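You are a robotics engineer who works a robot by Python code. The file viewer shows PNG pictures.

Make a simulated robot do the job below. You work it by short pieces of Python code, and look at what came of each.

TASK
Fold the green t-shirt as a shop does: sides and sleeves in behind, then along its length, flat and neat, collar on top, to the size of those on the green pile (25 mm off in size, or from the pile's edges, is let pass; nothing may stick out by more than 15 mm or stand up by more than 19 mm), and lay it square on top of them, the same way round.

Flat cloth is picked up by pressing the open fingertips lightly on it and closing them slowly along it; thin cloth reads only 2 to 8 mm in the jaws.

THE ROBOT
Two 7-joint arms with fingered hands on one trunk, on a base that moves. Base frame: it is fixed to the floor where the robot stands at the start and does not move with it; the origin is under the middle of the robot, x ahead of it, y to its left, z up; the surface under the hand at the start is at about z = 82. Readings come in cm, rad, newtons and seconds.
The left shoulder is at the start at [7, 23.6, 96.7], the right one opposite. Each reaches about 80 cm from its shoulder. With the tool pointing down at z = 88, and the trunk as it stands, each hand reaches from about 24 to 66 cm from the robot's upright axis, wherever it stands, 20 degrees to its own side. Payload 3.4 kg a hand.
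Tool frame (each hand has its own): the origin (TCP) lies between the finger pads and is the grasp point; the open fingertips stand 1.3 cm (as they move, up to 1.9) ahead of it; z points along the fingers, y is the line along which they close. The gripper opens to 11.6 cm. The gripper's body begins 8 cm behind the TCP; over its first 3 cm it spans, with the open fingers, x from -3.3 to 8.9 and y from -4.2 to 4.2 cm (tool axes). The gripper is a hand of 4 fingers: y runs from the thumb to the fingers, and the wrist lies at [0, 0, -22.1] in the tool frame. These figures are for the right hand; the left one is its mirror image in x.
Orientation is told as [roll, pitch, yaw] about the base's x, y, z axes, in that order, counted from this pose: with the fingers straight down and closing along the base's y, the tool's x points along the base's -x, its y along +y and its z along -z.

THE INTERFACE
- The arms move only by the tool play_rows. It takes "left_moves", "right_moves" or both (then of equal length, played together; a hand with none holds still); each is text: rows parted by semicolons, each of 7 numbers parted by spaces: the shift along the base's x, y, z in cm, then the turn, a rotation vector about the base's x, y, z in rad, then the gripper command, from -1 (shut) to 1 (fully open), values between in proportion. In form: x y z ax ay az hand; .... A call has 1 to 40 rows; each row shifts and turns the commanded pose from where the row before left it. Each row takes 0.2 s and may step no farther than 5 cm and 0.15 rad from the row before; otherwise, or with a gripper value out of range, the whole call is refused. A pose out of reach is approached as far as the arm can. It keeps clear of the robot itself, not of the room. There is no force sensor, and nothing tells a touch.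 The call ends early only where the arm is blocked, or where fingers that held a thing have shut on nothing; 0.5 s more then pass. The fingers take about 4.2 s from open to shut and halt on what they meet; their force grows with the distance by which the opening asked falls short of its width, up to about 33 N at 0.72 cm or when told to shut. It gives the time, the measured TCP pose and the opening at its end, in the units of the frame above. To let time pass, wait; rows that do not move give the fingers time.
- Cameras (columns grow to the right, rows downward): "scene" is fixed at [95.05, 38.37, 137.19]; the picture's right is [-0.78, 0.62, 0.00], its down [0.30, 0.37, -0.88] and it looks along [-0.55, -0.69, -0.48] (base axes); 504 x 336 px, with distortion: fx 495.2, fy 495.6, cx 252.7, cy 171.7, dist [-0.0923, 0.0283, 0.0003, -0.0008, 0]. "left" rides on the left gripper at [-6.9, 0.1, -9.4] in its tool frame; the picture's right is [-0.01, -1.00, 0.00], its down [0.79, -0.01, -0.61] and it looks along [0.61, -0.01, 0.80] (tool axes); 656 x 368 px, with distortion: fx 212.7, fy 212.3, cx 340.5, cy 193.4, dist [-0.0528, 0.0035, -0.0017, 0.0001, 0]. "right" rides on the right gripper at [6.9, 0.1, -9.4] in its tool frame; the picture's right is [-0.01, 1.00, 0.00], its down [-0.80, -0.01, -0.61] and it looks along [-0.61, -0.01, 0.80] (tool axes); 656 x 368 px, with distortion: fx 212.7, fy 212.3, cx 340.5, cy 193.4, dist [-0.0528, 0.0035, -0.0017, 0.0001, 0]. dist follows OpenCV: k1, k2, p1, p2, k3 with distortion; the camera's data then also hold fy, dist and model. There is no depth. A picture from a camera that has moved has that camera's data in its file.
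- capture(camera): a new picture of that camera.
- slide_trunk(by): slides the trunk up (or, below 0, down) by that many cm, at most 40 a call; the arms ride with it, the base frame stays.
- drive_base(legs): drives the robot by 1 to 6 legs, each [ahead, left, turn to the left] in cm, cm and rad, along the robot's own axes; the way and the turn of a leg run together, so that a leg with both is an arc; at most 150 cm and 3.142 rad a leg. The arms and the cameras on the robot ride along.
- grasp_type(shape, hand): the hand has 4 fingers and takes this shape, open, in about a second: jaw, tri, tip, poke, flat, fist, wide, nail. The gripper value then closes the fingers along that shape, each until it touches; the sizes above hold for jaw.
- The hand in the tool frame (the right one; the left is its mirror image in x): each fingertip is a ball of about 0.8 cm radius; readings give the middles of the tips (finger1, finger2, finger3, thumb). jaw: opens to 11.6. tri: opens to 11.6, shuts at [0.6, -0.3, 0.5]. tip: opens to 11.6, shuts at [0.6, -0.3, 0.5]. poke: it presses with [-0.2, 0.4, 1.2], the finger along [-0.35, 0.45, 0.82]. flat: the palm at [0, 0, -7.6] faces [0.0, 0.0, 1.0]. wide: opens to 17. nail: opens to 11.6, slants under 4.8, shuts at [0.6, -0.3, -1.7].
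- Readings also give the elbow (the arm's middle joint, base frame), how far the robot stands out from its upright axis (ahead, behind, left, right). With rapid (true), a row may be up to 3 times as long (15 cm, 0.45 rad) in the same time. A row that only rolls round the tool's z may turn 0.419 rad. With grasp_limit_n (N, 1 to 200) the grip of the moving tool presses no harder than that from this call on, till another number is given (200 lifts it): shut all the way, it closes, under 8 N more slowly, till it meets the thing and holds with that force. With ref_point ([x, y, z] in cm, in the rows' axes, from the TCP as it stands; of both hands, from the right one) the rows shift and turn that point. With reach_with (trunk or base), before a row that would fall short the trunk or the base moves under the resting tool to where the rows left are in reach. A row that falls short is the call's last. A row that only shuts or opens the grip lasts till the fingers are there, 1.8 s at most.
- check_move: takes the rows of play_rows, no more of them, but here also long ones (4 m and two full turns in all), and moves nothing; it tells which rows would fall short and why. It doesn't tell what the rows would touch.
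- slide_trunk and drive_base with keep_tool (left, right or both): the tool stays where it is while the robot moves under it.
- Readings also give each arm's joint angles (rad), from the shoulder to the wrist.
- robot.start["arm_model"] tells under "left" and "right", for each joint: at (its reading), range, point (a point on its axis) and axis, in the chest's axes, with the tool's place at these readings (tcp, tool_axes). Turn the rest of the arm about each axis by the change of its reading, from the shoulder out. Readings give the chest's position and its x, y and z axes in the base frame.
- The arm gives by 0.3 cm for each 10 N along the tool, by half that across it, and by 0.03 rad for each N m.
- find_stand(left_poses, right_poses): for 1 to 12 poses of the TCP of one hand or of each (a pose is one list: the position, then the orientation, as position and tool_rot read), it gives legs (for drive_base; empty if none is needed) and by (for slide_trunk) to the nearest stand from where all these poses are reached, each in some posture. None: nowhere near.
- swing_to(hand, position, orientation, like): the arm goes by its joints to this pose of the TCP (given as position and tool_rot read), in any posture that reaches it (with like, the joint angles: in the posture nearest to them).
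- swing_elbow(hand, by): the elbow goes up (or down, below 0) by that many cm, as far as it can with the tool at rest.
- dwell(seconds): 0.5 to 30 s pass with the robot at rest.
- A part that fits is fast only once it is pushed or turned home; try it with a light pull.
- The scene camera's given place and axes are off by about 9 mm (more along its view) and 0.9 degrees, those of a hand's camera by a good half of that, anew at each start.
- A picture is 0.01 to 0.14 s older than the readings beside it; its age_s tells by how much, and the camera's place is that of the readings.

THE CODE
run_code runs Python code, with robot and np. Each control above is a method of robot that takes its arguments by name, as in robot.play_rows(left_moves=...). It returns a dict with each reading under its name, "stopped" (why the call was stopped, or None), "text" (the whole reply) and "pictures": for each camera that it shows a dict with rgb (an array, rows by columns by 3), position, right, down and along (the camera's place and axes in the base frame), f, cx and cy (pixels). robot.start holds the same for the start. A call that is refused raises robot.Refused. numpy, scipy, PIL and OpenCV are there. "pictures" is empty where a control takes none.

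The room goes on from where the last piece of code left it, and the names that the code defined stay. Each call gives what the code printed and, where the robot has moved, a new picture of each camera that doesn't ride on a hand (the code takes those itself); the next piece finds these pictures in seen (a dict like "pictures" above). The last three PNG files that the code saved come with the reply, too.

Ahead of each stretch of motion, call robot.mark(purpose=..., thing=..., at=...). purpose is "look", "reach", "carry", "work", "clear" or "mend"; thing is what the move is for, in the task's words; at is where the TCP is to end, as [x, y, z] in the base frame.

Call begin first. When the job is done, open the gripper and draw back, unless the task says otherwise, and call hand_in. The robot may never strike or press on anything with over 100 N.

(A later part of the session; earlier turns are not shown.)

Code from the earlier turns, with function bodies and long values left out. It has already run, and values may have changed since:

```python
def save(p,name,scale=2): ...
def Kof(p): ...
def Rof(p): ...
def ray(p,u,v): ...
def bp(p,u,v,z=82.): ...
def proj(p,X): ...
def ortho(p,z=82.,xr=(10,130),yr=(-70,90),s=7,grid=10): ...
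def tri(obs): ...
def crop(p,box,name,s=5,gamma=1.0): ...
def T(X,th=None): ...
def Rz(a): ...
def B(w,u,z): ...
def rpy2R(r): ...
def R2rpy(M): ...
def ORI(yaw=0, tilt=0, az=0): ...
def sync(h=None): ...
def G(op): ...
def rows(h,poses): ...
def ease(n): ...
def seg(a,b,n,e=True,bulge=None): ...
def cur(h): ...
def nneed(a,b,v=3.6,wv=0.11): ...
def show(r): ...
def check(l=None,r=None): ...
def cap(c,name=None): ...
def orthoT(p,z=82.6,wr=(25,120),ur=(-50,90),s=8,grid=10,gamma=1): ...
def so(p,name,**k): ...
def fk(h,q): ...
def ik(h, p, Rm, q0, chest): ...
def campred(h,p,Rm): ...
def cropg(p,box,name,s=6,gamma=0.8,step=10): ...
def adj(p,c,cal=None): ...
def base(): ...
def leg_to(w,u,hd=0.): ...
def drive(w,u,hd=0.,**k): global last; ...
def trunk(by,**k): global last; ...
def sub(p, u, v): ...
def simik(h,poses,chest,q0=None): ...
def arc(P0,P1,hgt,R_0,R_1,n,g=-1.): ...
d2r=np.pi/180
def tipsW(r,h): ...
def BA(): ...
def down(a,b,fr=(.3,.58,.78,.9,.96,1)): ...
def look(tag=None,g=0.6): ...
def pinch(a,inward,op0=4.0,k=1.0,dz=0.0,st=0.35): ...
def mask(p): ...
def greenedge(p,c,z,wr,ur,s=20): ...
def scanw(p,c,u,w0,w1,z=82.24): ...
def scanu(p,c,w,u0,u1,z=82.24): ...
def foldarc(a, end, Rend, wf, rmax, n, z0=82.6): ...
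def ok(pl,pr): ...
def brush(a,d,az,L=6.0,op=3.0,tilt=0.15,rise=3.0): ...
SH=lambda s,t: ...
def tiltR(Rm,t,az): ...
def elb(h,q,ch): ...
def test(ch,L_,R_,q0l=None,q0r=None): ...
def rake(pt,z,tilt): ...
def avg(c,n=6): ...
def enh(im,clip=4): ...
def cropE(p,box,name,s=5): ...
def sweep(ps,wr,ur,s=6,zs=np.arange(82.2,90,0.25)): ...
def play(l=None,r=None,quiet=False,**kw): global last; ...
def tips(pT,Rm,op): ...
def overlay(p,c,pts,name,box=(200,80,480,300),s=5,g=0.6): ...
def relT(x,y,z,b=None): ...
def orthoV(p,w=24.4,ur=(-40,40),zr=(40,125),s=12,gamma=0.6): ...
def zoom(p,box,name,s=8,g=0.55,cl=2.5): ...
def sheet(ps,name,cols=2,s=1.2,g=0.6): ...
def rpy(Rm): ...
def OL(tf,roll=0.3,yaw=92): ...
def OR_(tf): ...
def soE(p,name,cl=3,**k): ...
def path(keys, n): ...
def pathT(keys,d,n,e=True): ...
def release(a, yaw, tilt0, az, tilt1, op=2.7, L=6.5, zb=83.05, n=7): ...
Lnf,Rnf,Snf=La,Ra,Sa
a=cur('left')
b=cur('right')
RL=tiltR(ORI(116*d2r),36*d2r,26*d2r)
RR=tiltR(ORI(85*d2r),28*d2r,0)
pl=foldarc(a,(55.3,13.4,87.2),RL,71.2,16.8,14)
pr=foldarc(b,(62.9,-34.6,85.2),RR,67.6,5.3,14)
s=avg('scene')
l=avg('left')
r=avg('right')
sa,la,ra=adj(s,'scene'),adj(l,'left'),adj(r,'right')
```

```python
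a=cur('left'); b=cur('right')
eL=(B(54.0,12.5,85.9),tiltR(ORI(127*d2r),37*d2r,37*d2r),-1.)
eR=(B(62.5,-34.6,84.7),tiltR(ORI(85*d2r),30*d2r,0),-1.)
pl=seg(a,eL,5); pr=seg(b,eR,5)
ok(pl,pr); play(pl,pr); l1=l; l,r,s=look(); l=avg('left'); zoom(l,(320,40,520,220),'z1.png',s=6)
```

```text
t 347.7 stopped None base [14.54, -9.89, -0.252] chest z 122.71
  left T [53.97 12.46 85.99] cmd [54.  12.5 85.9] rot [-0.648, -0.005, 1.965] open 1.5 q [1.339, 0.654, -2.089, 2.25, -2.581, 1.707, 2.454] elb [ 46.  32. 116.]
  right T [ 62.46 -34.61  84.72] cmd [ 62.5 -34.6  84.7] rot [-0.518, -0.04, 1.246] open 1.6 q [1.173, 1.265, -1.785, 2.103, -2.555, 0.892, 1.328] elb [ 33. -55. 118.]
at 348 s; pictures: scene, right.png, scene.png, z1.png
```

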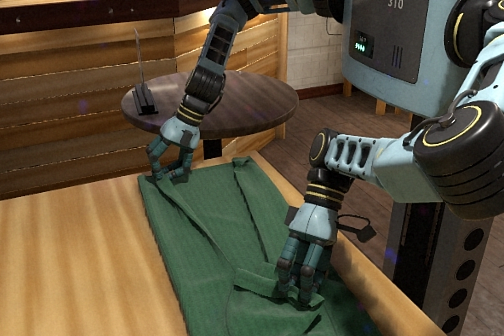

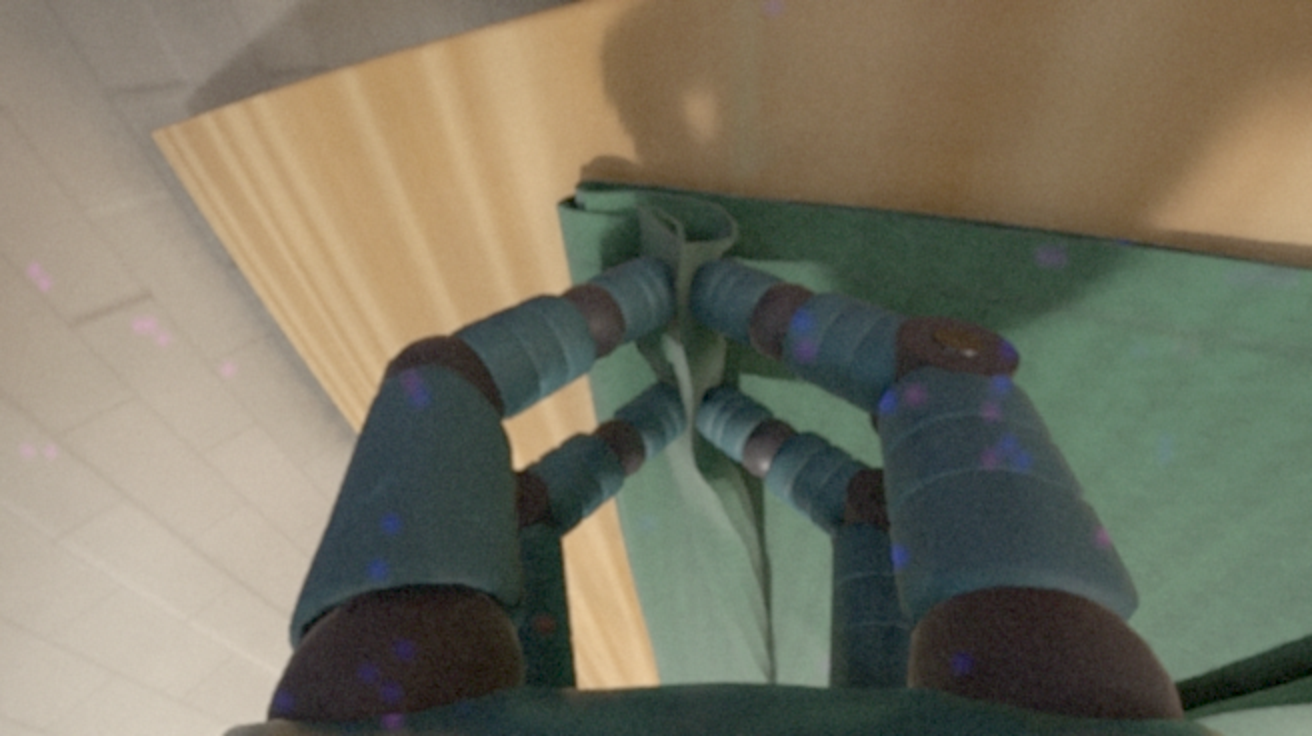

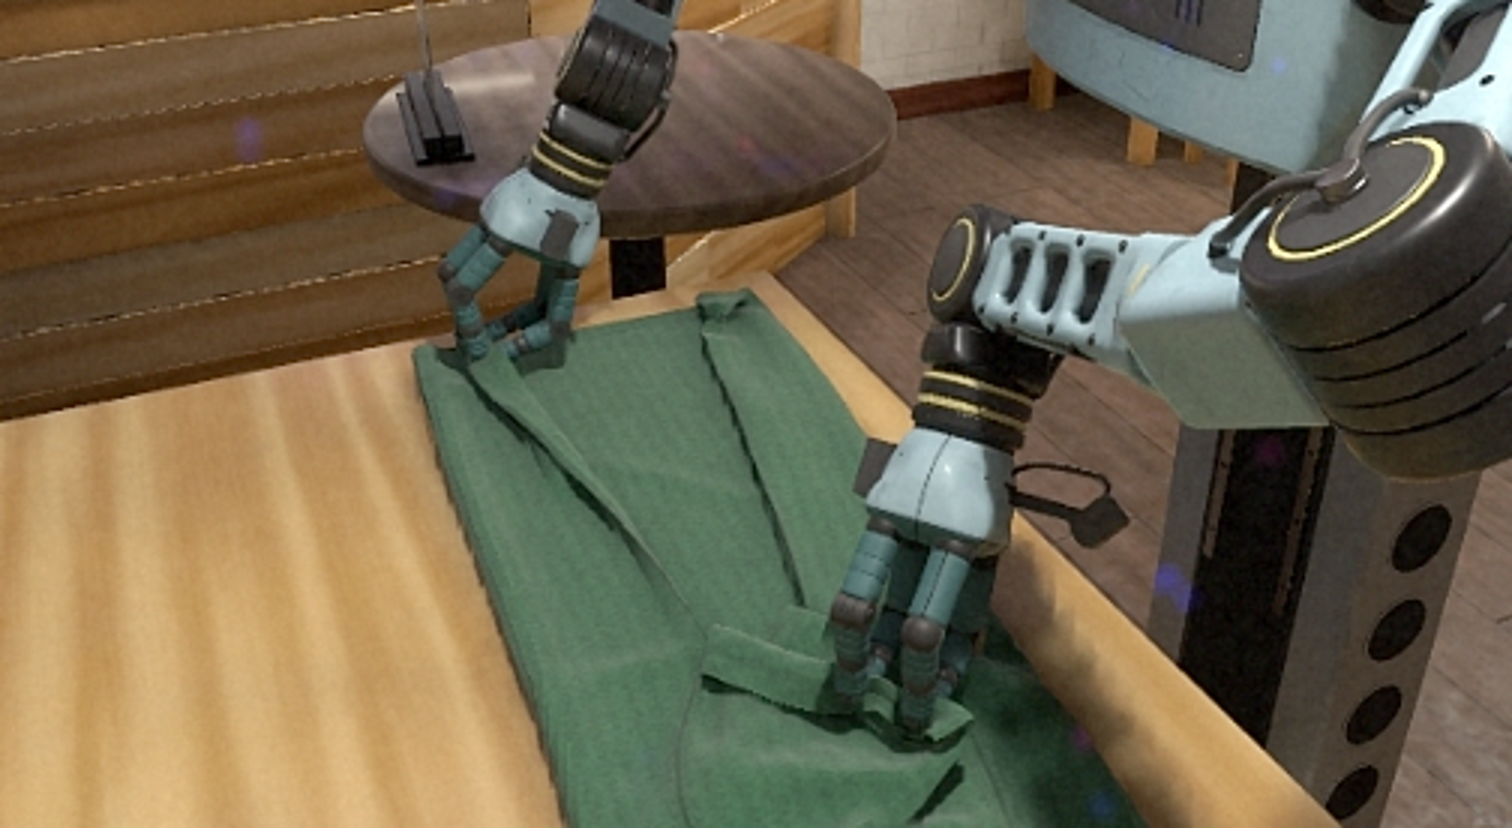

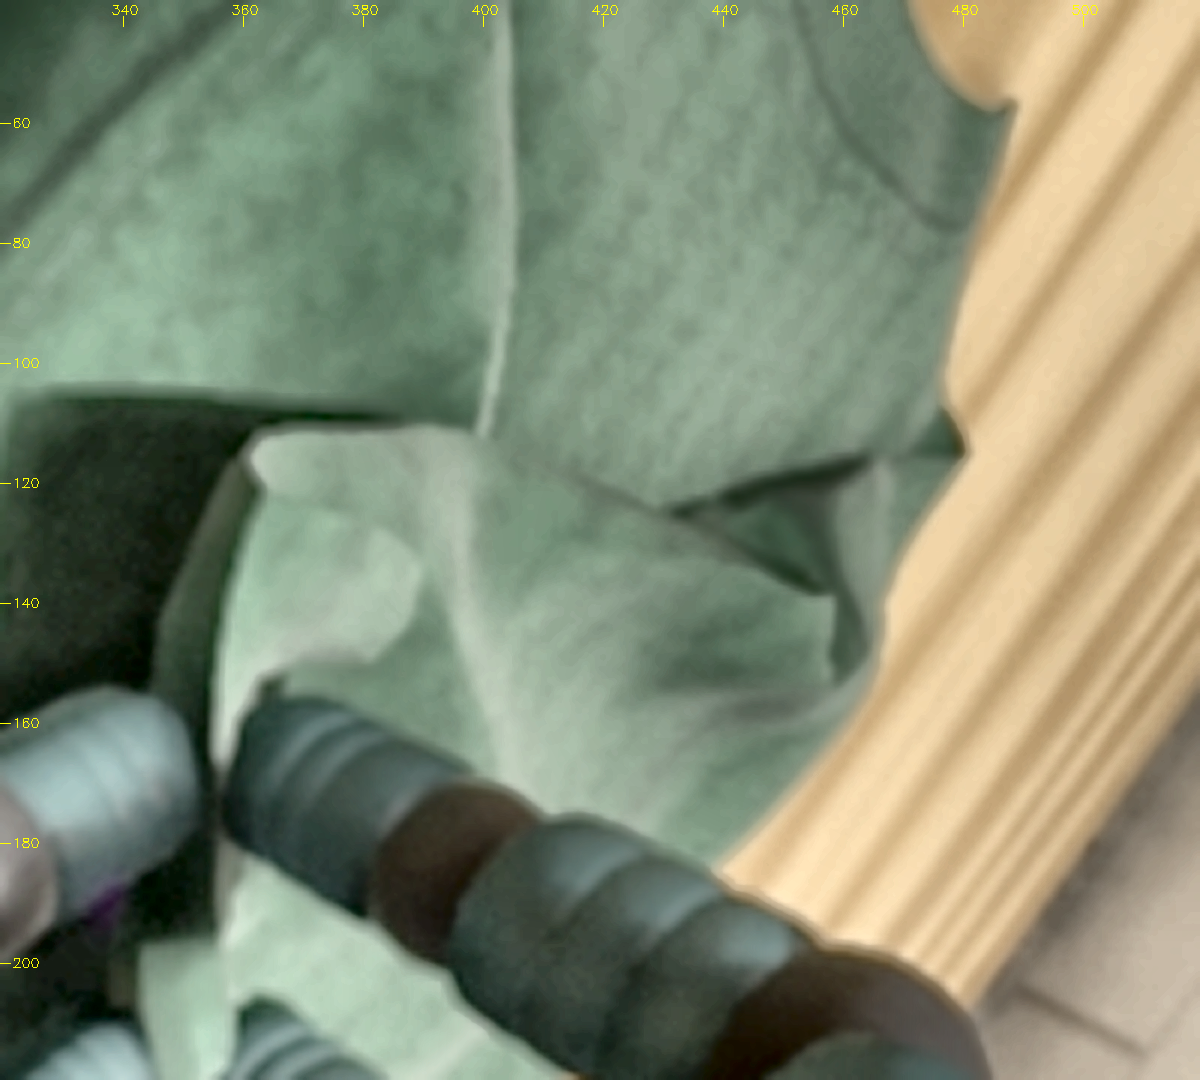

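```python
l1a,la=adj(l1,'left'),adj(l,'left')
print(T(l1a['position']),T(la['position']))
for n,p,q in (('corner',(478.5,77),(480.3,116)),('hump',(459,82),(465,115)),('tipA',(450,119.5),(458.5,139)),('tipB',(447.5,136),(458,153)),('collar',(478,11),(488.5,56))):
    X,e=tri([(l1a,*p),(la,*q)]); print(n,T(X).round(1),e)
so(la,'o2.png',z=83,wr=(42,80),ur=(0,36),s=28,grid=5,gamma=0.55)
crop(l,(0,0,656,368),'left.png',2,0.6)
```

```text
[46.2530732  17.76551224 94.83934144] [44.23518926 14.89916329 93.46172859]
corner [71.7 26.4 83. ] [array([0.2, 0.6]), array([-0.2, -0.6])]
hump [68.8 24.7 82.6] [array([-0.2, -0.5]), array([0.1, 0.5])]
tipA [64.5 20.6 85.5] [array([-2.4, -3.1]), array([1.9, 3. ])]
tipB [63.5 19.2 86.5] [array([-2.2, -2.9]), array([1.8, 2.8])]
collar [65.8 29.7 82.8] [array([-0.3, -1.1]), array([0.1, 1. ])]
at 348 s; pictures: o2.png, left.png
```

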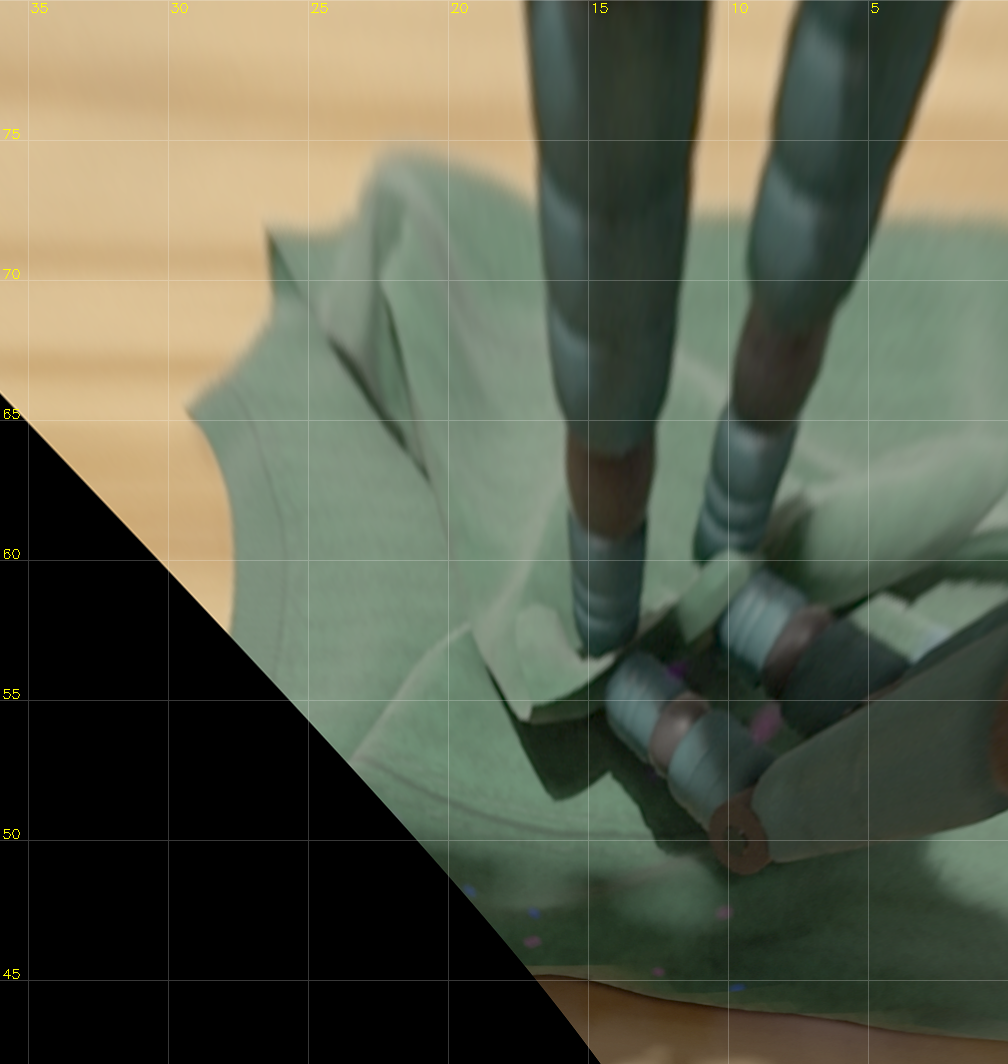

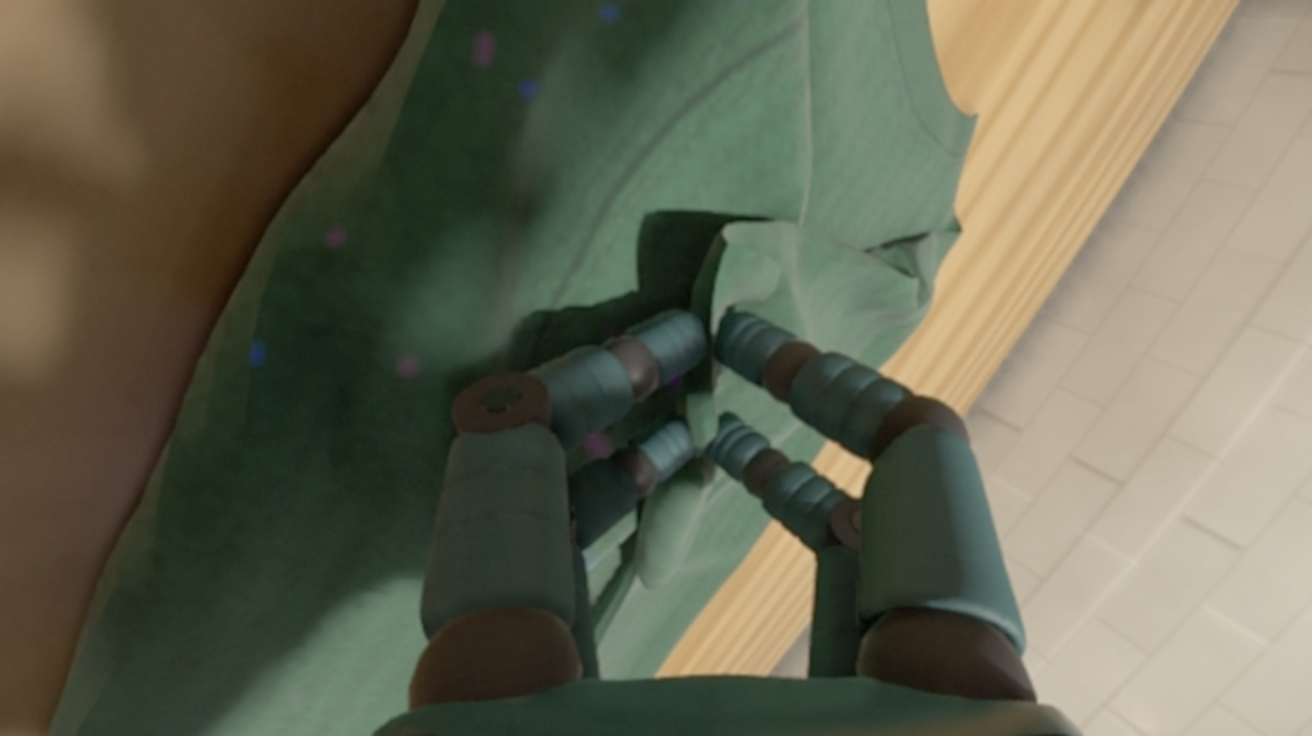

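```python
for k,v in list(globals().items()):
    if isinstance(v,dict) and 'rgb' in v and 'position' in v:
        print(k,v['rgb'].shape[:2],T(v['position']).round(0),T(v['along']).round(2))
import os,time
print(sorted([(round(os.path.getmtime(f)-time.time()),f) for f in os.listdir('.') if f.endswith('.png')])[-40:])
```

```text
r (368, 656) [ 57. -42.  93.] [ 0.44  0.6  -0.66]
S (336, 504) [ 82.  61. 137.] [-0.36 -0.8  -0.48]
L (368, 656) [ 91.  29. 160.] [ 0.61 -0.41 -0.68]
R (368, 656) [ 95. -30. 151.] [ 0.54  0.6  -0.59]
L1 (368, 656) [ 52.  52. 125.] [ 0.03  0.01 -1.  ]
S1 (336, 504) [ 82.  61. 137.] [-0.36 -0.8  -0.48]
R1 (368, 656) [ 36. -22. 122.] [ 0.59  0.15 -0.8 ]
R2 (368, 656) [ 29. -42. 122.] [ 0.61 -0.01 -0.8 ]
L2 (368, 656) [ 64.  24. 125.] [ 0.03  0.   -1.  ]
S2 (336, 504) [ 82.  61. 137.] [-0.36 -0.8  -0.48]
l0 (368, 656) [ 85. -34.  98.] [-0.61  0.02 -0.79]
L3 (368, 656) [ 78.  33. 125.] [ 0.03  0.   -1.  ]
R3 (368, 656) [ 44. -34. 122.] [ 0.61 -0.   -0.8 ]
L4 (368, 656) [38. 18. 98.] [ 0.32 -0.52 -0.79]
R4 (368, 656) [ 52. -41.  98.] [ 0.01  0.61 -0.8 ]
S4 (336, 504) [ 82.  61. 137.] [-0.36 -0.8  -0.48]
L5 (368, 656) [38. 18. 93.] [ 0.33 -0.51 -0.79]
R5 (368, 656) [ 52. -41.  93.] [ 0.01  0.61 -0.8 ]
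L6 (368, 656) [40. 19. 93.] [ 0.32 -0.52 -0.79]
R6 (368, 656) [ 54. -41.  93.] [ 0.01  0.61 -0.8 ]
la (368, 656) [44. 15. 93.] [ 0.75 -0.19 -0.64]
ra (368, 656) [ 58. -41.  93.] [ 0.43  0.61 -0.67]
L7 (368, 656) [42. 19. 98.] [ 0.26 -0.55 -0.79]
R7 (368, 656) [ 55. -41.  96.] [ 0.01  0.61 -0.8 ]
S7 (336, 504) [ 82.  61. 137.] [-0.36 -0.8  -0.48]
R8 (368, 656) [ 55. -40.  93.] [ 0.01  0.61 -0.8 ]
S8 (336, 504) [ 82.  61. 137.] [-0.36 -0.8  -0.48]
L8 (368, 656) [42. 19. 98.] [ 0.26 -0.55 -0.79]
qs (336, 504) [ 83.  62. 137.] [-0.36 -0.8  -0.48]
L9 (368, 656) [ 40.  20. 106.] [ 0.16 -0.59 -0.79]
R9 (368, 656) [ 50. -40.  98.] [ 0.01  0.61 -0.8 ]
S9 (336, 504) [ 82.  61. 137.] [-0.36 -0.8  -0.48]
L10 (368, 656) [75. 18. 94.] [-0.33 -0.51 -0.79]
R10 (368, 656) [ 56. -40.  94.] [ 0.04  0.6  -0.8 ]
S10 (336, 504) [ 82.  61. 137.] [-0.36 -0.8  -0.48]
L11 (368, 656) [79. 15. 97.] [-0.23 -0.58 -0.79]
R11 (368, 656) [ 63. -41.  97.] [ 0.04  0.6  -0.8 ]
S11 (336, 504) [ 82.  61. 137.] [-0.36 -0.8  -0.48]
L12 (368, 656) [ 79.  16. 106.] [-0.23 -0.58 -0.79]
R12 (368, 656) [ 63. -41. 106.] [ 0.04  0.6  -0.8 ]
S12 (336, 504) [ 82.  61. 137.] [-0.36 -0.8  -0.48]
L13 (368, 656) [101.   6. 106.] [-0.34 -0.52 -0.78]
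R13 (368, 656) [ 87. -42. 103.] [ 0.04  0.61 -0.79]
L14 (368, 656) [104.  17.  93.] [-0.33 -0.51 -0.8 ]
R14 (368, 656) [ 87. -42.  93.] [ 0.04  0.61 -0.79]
S14 (336, 504) [ 82.  61. 137.] [-0.36 -0.8  -0.48]
L15 (368, 656) [103.  18.  93.] [-0.34 -0.5  -0.8 ]
R15 (368, 656) [ 85. -42.  93.] [ 0.04  0.61 -0.79]
S15 (336, 504) [ 82.  61. 137.] [-0.36 -0.8  -0.48]
L16 (368, 656) [ 85.  19. 106.] [-0.05 -0.6  -0.8 ]
R16 (368, 656) [ 80. -41.  97.] [ 0.04  0.6  -0.8 ]
S16 (336, 504) [ 82.  61. 137.] [-0.36 -0.8  -0.48]
L17 (368, 656) [66. 20. 94.] [ 0.17 -0.59 -0.79]
R17 (368, 656) [ 76. -41.  94.] [ 0.04  0.6  -0.8 ]
S17 (336, 504) [ 82.  61. 137.] [-0.36 -0.8  -0.48]
L18 (368, 656) [ 70.  28. 103.] [ 0.11 -0.6  -0.79]
R18 (368, 656) [ 71. -40. 103.] [ 0.04  0.6  -0.8 ]
S18 (336, 504) [ 82.  61. 137.] [-0.36 -0.8  -0.48]
L19 (368, 656) [ 84. -34.  98.] [-0.61  0.02 -0.79]
R19 (368, 656) [ 52. -33.  98.] [ 0.61 -0.03 -0.79]
S19 (336, 504) [ 82.  61. 137.] [-0.36 -0.8  -0.48]
s (336, 504) [ 82.  61. 137.] [-0.36 -0.8  -0.48]
l (368, 656) [45. 15. 93.] [ 0.75 -0.19 -0.63]
L20 (368, 656) [ 84. -34.  98.] [-0.61  0.01 -0.79]
R20 (368, 656) [ 52. -33.  98.] [ 0.61 -0.03 -0.79]
S20 (336, 504) [ 82.  61. 137.] [-0.36 -0.8  -0.48]
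L21 (368, 656) [ 84.  -1. 114.] [-0.51  0.02 -0.86]
R21 (368, 656) [ 53. -30. 106.] [ 0.4   0.46 -0.8 ]
S21 (336, 504) [ 82.  61. 137.] [-0.36 -0.8  -0.48]
l1 (368, 656) [47. 17. 95.] [ 0.69 -0.34 -0.64]
r1 (368, 656) [ 54. -30. 106.] [ 0.4   0.46 -0.8 ]
L22 (368, 656) [ 71. -16.  94.] [ 0.22 -0.57 -0.8 ]
R22 (368, 656) [ 53. -30. 106.] [ 0.4   0.46 -0.8 ]
S22 (336, 504) [ 82.  61. 137.] [-0.36 -0.8  -0.48]
L23 (368, 656) [ 75. -10. 106.] [ 0.06 -0.6  -0.79]
R23 (368, 656) [ 53. -30. 106.] [ 0.4   0.46 -0.8 ]
S23 (336, 504) [ 82.  61. 137.] [-0.36 -0.8  -0.48]
L24 (368, 656) [ 92. -10.  98.] [-0.02 -0.61 -0.79]
R24 (368, 656) [ 53. -30. 106.] [ 0.4   0.46 -0.8 ]
S24 (336, 504) [ 82.  61. 137.] [-0.36 -0.8  -0.48]
L25 (368, 656) [ 92.  -8. 100.] [-0.02 -0.61 -0.79]
R25 (368, 656) [ 53. -30. 106.] [ 0.4   0.46 -0.8 ]
S25 (336, 504) [ 82.  61. 137.] [-0.36 -0.8  -0.48]
L26 (368, 656) [ 96.  -0. 105.] [-0.15 -0.59 -0.8 ]
R26 (368, 656) [ 53. -30. 106.] [ 0.4   0.46 -0.8 ]
S26 (336, 504) [ 82.  61. 137.] [-0.36 -0.8  -0.48]
L27 (368, 656) [104.  17. 113.] [-0.58 -0.17 -0.79]
R27 (368, 656) [ 53. -30. 106.] [ 0.4   0.46 -0.8 ]
S27 (336, 504) [ 82.  61. 137.] [-0.36 -0.8  -0.48]
L28 (368, 656) [90. 42. 96.] [-0.28 -0.54 -0.79]
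R28 (368, 656) [ 77. -23. 109.] [ 0.31  0.52 -0.79]
S28 (336, 504) [ 82.  61. 137.] [-0.36 -0.8  -0.48]
r_ (368, 656) [ 77. -22. 109.] [ 0.31  0.52 -0.79]
L29 (368, 656) [ 89.  26. 113.] [-0.43 -0.16 -0.89]
R29 (368, 656) [ 77. -23. 109.] [ 0.31  0.52 -0.79]
S29 (336, 504) [ 82.  61. 137.] [-0.36 -0.8  -0.48]
l9 (368, 656) [ 89.  27. 114.] [-0.43 -0.16 -0.89]
l8 (368, 656) [90. 43. 96.] [-0.28 -0.54 -0.79]
r9 (368, 656) [ 77. -22. 109.] [ 0.31  0.52 -0.79]
L30 (368, 656) [ 84.  23. 100.] [-0.34 -0.5  -0.8 ]
R30 (368, 656) [89. -2. 98.] [ 0.53  0.3  -0.79]
S30 (336, 504) [ 82.  61. 137.] [-0.36 -0.8  -0.48]
La (368, 656) [ 70.  16. 111.] [-0.06 -0.34 -0.94]
Ra (368, 656) [ 67. -41.  97.] [ 0.07  0.6  -0.8 ]
Sa (336, 504) [ 83.  62. 137.] [-0.36 -0.8  -0.48]
La2 (368, 656) [ 25.  14. 121.] [-0.26 -0.55 -0.79]
La3 (368, 656) [ 27.   3. 121.] [-0.39  0.47 -0.79]
S3 (336, 504) [ 82.  61. 137.] [-0.36 -0.8  -0.48]
S_ (336, 504) [ 82.  61. 137.] [-0.36 -0.8  -0.48]
Lnf (368, 656) [72. 12. 99.] [-0.5  -0.38 -0.77]
Rnf (368, 656) [ 51. -40.  99.] [ 0.02  0.6  -0.8 ]
Snf (336, 504) [ 83.  62. 137.] [-0.36 -0.8  -0.48]
sa (336, 504) [ 83.  62. 137.] [-0.36 -0.8  -0.48]
l1a (368, 656) [46. 18. 95.] [ 0.68 -0.35 -0.64]
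[(-16654, 'o_scene.png'), (-16653, 'o_left.png'), (-16653, 'o_right.png'), (-6812, 'c.png'), (-5688, 'o.png'), (-1306, 'a.png'), (-1305, 'b.png'), (-137, 'o1.png'), (-136, 'o3.png'), (-120, 'z2.png'), (-52, 'right.png'), (-51, 'scene.png'), (-47, 'z1.png'), (-32, 'left.png'), (-32, 'o2.png')]
at 348 s; pictures: none, as the robot has not moved
```

```python
so(Lnf,'o1.png',z=82.3,wr=(28,98),ur=(-10,40),s=14,grid=5,gamma=0.6)
so(Snf,'o3.png',z=82.3,wr=(28,98),ur=(-45,30),s=12,grid=5,gamma=0.7)
for k,v in list(globals().items()):
    if isinstance(v,(list,tuple)) and 0<len(v)<12 and isinstance(v[0],dict) and 'rgb' in v[0]: print(k,[T(x['position']).round(0) for x in v if isinstance(x,dict)])
    if isinstance(v,tuple) and len(v)==3 and isinstance(v[0],np.ndarray) and v[0].shape==(3,) and isinstance(v[1],np.ndarray) and v[1].shape==(3,3): print(k,T(v[0]).round(1),v[2])
```

```text
x [55.3 13.4 87.2] -1.0
goal [ 53.  52. 113.] 1.0
a [55.3 13.4 87.2] -1.0
b [ 62.9 -34.6  85.2] -1.0
gl [89.8  9.5 83.3] -0.31034482758620685
gr [ 75.4 -35.5  83.3] -0.22413793103448276
r0 [ 53.6 -35.5 112.5] 1
g0 [ 54.1 -33.   83.3] -0.034482758620689724
pre [ 87.2 -34.9  93. ] 0
y [ 62.9 -34.6  85.2] -1.0
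el [67.7 13.2 84.5] 0
er [ 80. -17. 100.] -0.034482758620689724
el2 [62.4 10.4 85.5] 0
er2 [ 69.6 -34.2  84.3] 0
le [71. 21. 94.] -0.48275862068965514
re [ 71. -33.  94.] -0.48275862068965514
k0 [70.4 12.5 89.7] -0.034482758620689724
pg [ 73.6 -22.   85. ] 0.5517241379310345
pa [ 73.6 -22.   93. ] 0.5517241379310345
up [ 75.5 -17.   97. ] -1.0
aL [ 65.5  21.5 119.5] -1.0
aR [ 81.5 -24.3 126.5] -1.0
bL [71.4  9.6 90.5] -0.31034482758620685
bR [ 57.9 -35.3  90. ] -0.206896551724138
eL [54.  12.5 85.9] -1.0
eR [ 62.5 -34.6  84.7] -1.0
at 348 s; pictures: o1.png, o3.png
```

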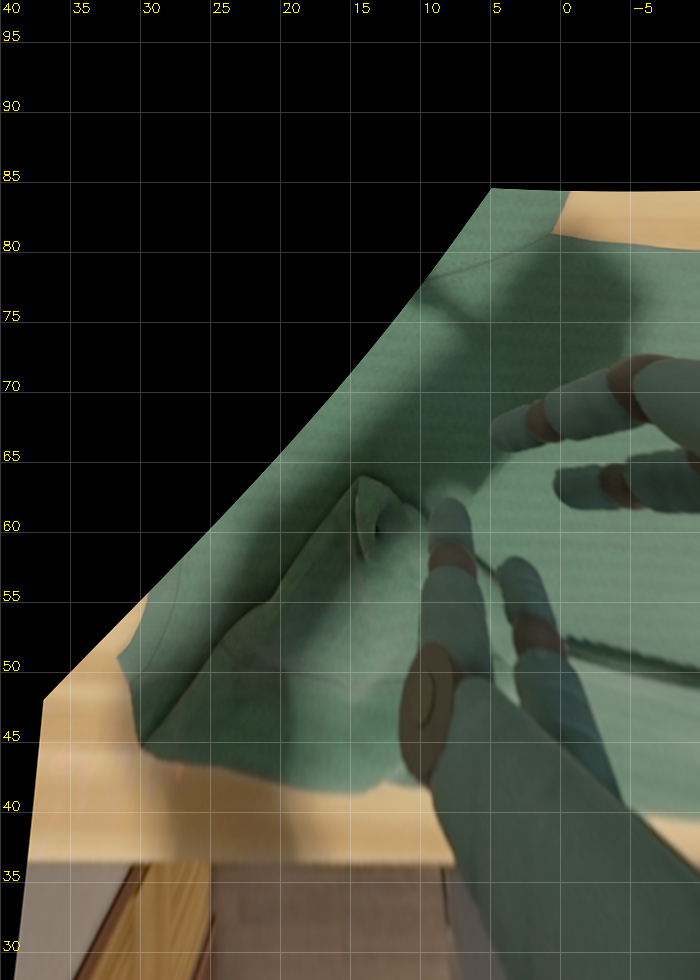

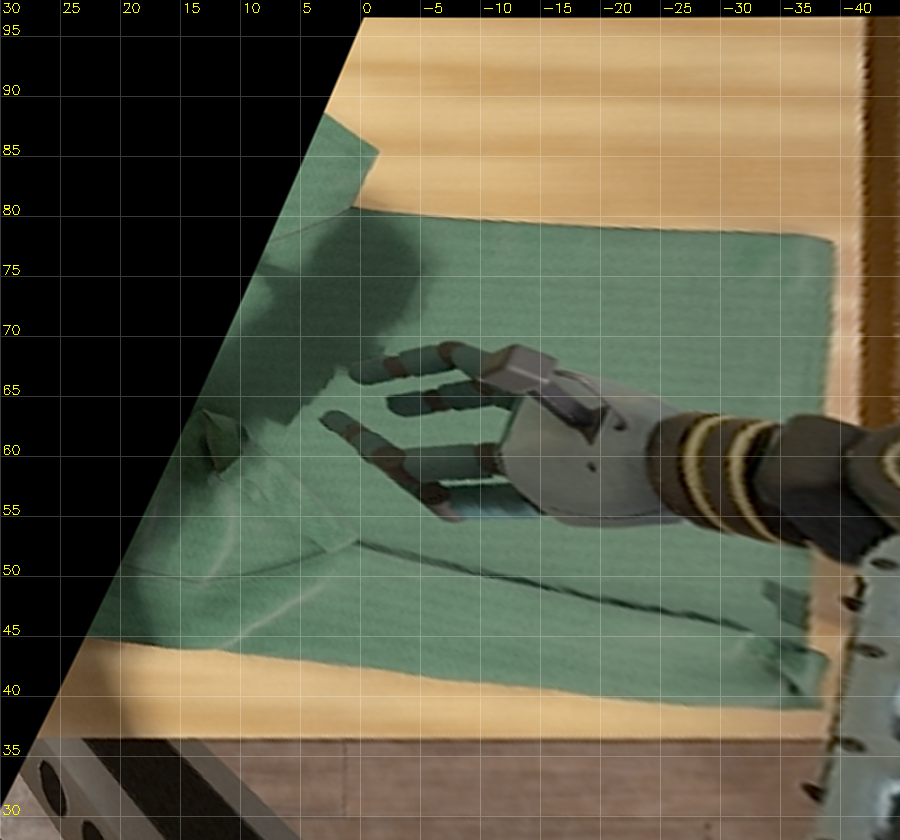

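```python
a=cur('left')
eL=(B(52.9,10.6,86.1),a[1],-1.)
pl=seg(a,eL,4)
ok(pl,None); play(pl,None); l2=l; l=avg('left'); s=avg('scene'); zoom(l,(320,40,520,220),'z1.png',s=6)
so(adj(l,'left'),'o2.png',z=83,wr=(42,80),ur=(0,36),s=28,grid=5,gamma=0.55)
crop(s,(0,60,504,336),'scene.png',3,0.8)
```

```text
t 349.5 stopped None base [14.54, -9.89, -0.252] chest z 122.71
  left T [52.85 10.6  86.14] cmd [52.9 10.6 86.1] rot [-0.648, -0.005, 1.963] open 1.5 q [1.307, 0.585, -2.065, 2.246, -2.562, 1.766, 2.492] elb [ 47.  31. 115.]
  right T [ 62.46 -34.6   84.73] cmd [ 62.5 -34.6  84.7] rot [-0.518, -0.04, 1.246] open 1.6 q [1.173, 1.265, -1.785, 2.103, -2.555, 0.892, 1.328] elb [ 33. -55. 118.]
at 350 s; pictures: scene, z1.png, o2.png, scene.png
```

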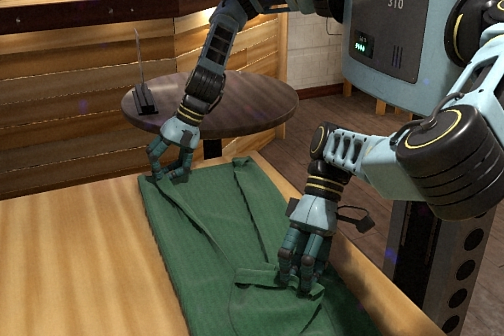

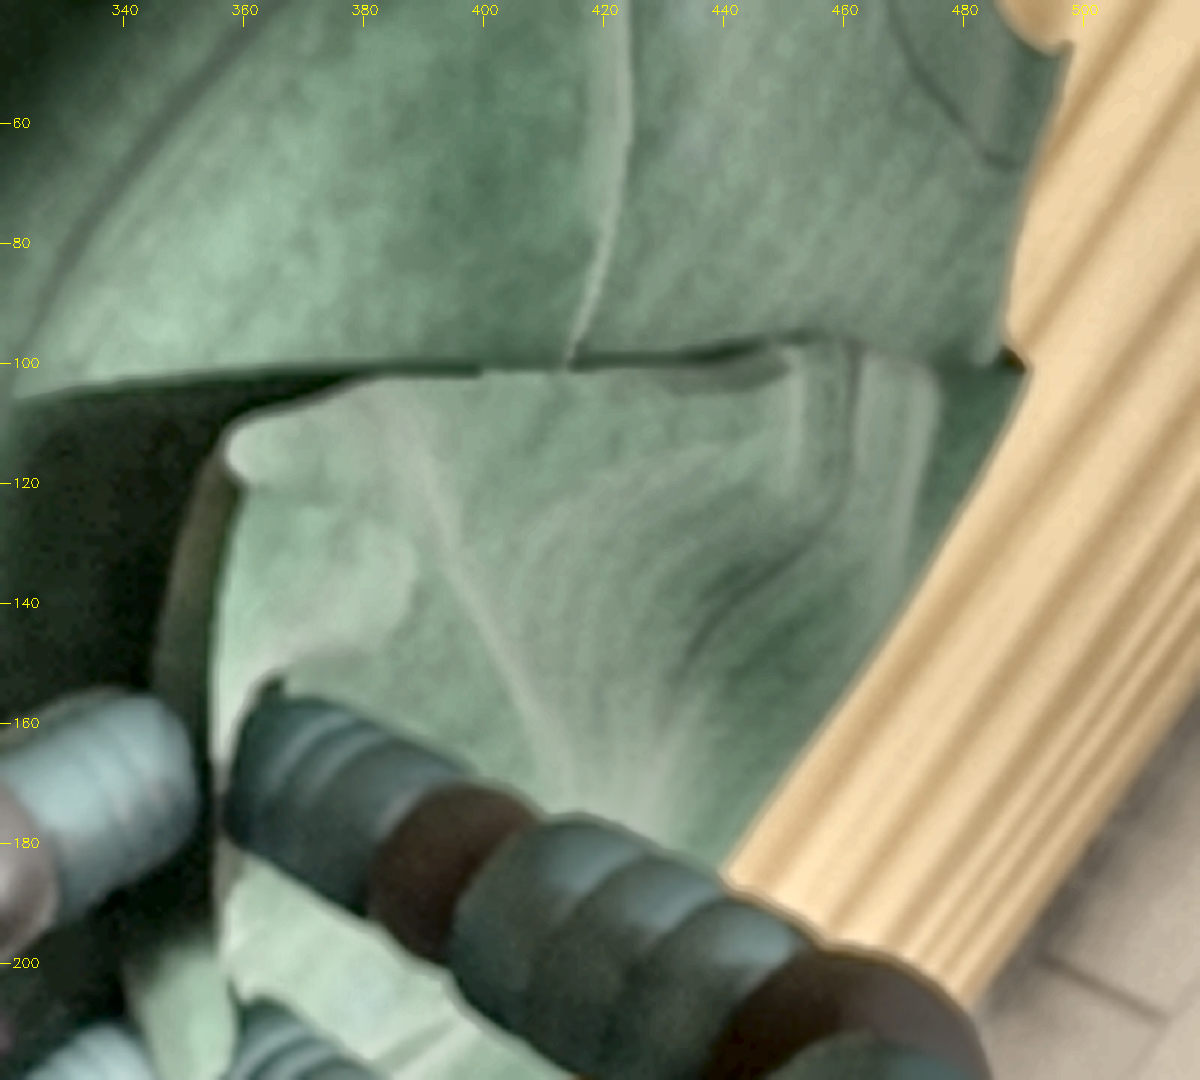

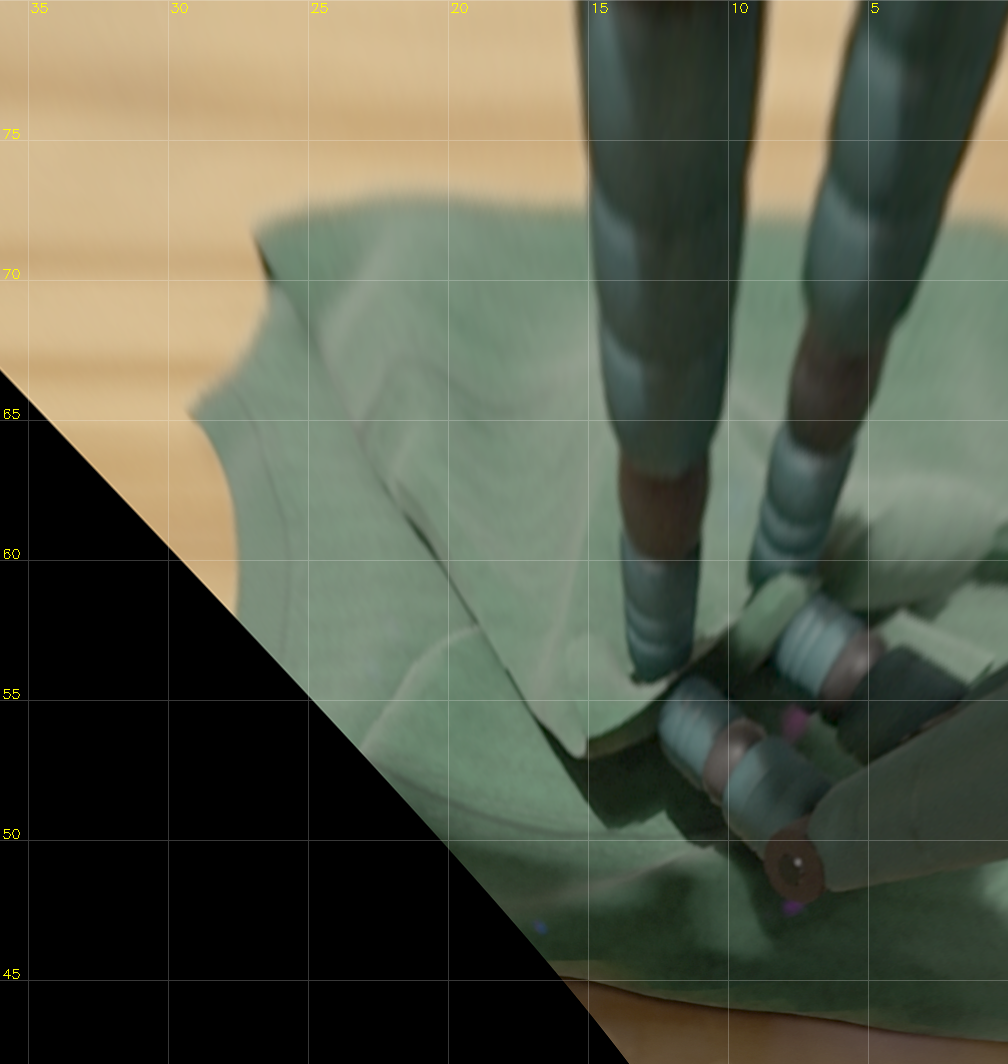

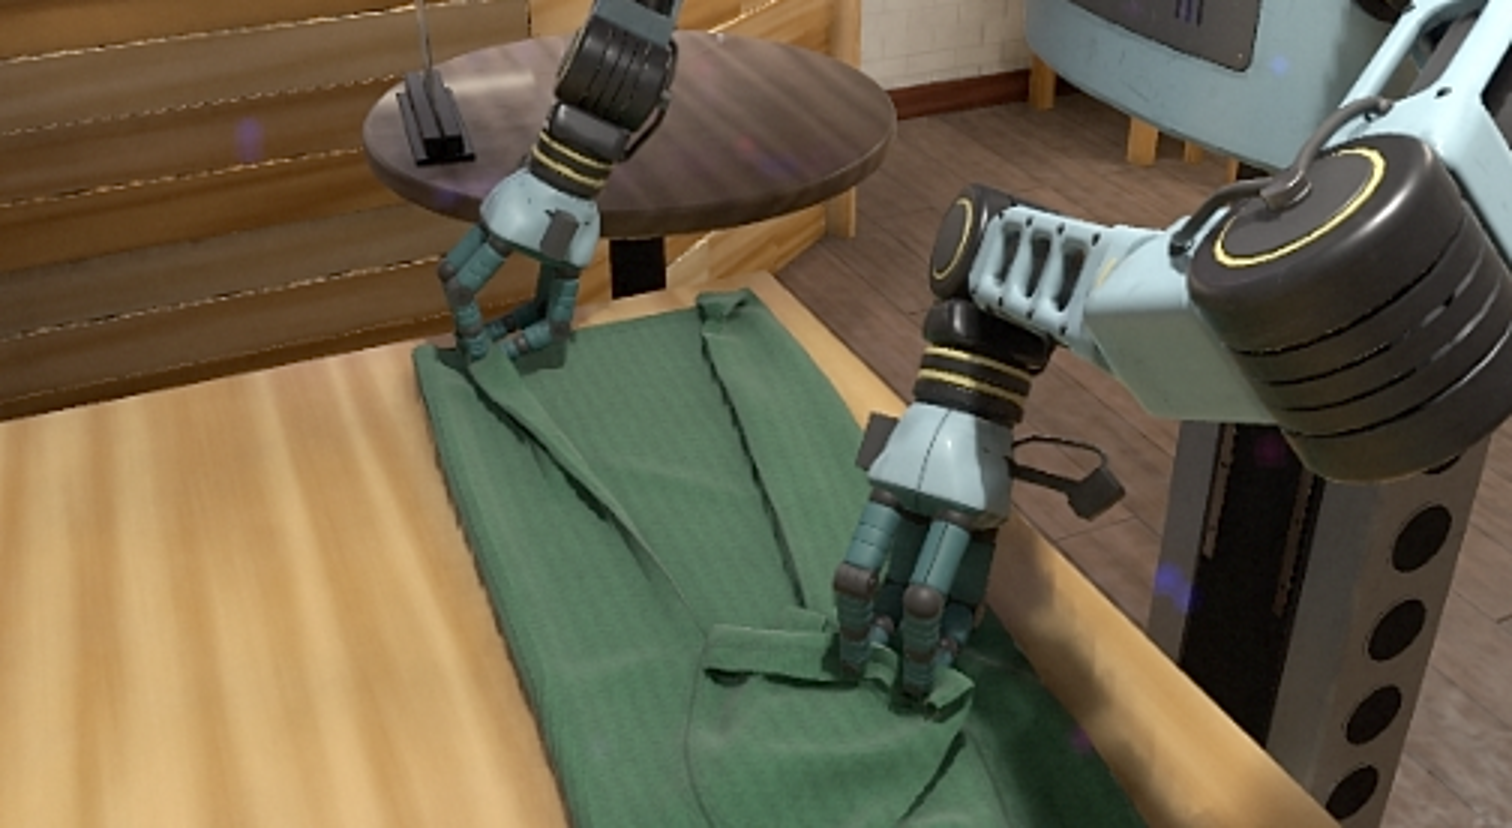

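```python
a=cur('left'); b=cur('right')
pl=release(a,127*d2r,37*d2r,37*d2r,8*d2r,op=2.7,L=6.5,zb=83.8)
pr=release(b,85*d2r,30*d2r,0,3*d2r,op=2.7,L=6.5,zb=83.05)
for x,y in zip(pl,pr): print(T(x[0]).round(1),T(y[0]).round(1))
ok(pl,pr)
robot.mark(purpose='clear',thing='green t-shirt',at=[float(v) for v in pl[-1][0]])
play(pl,pr); l,r,s=look()
```

```text
[52.9 10.6 86.1] [ 62.5 -34.6  85.2]
[52.9 10.6 86.1] [ 62.5 -34.6  85.2]
[52.9 10.6 86.1] [ 62.5 -34.6  85.2]
[52.4 10.2 86.2] [ 61.9 -34.6  85.3]
[51.7  9.7 86.1] [ 61.  -34.6  85.2]
[50.8  9.  86. ] [ 59.8 -34.6  85. ]
[49.8  8.3 85.8] [ 58.7 -34.6  84.9]
[48.9  7.6 85.6] [ 57.5 -34.6  84.7]
[48.2  7.1 85.5] [ 56.6 -34.6  84.6]
[47.7  6.7 85.4] [ 56.  -34.6  84.5]
[47.3  6.4 86.1] [ 55.5 -34.6  85.2]
[46.9  6.1 87.4] [ 55.  -34.6  86.5]
[46.5  5.8 89. ] [ 54.5 -34.6  88.1]
[46.3  5.6 90.4] [ 54.2 -34.6  89.5]
t 352.9 stopped None base [14.54, -9.89, -0.252] chest z 122.7
  left T [46.16  5.64 90.45] cmd [46.27  5.6  90.39] rot [-0.14, -0.002, 1.965] open 2.65 q [1.351, 0.738, -1.799, 2.409, -2.061, 1.548, 2.367] elb [ 45.  34. 117.]
  right T [ 54.16 -34.57  89.47] cmd [ 54.2  -34.6   89.46] rot [-0.049, -0.005, 1.234] open 2.75 q [1.321, 1.332, -1.688, 2.19, -1.876, 1.283, 0.991] elb [ 32. -56. 120.]
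at 353 s; pictures: scene, left.png, right.png, scene.png
```

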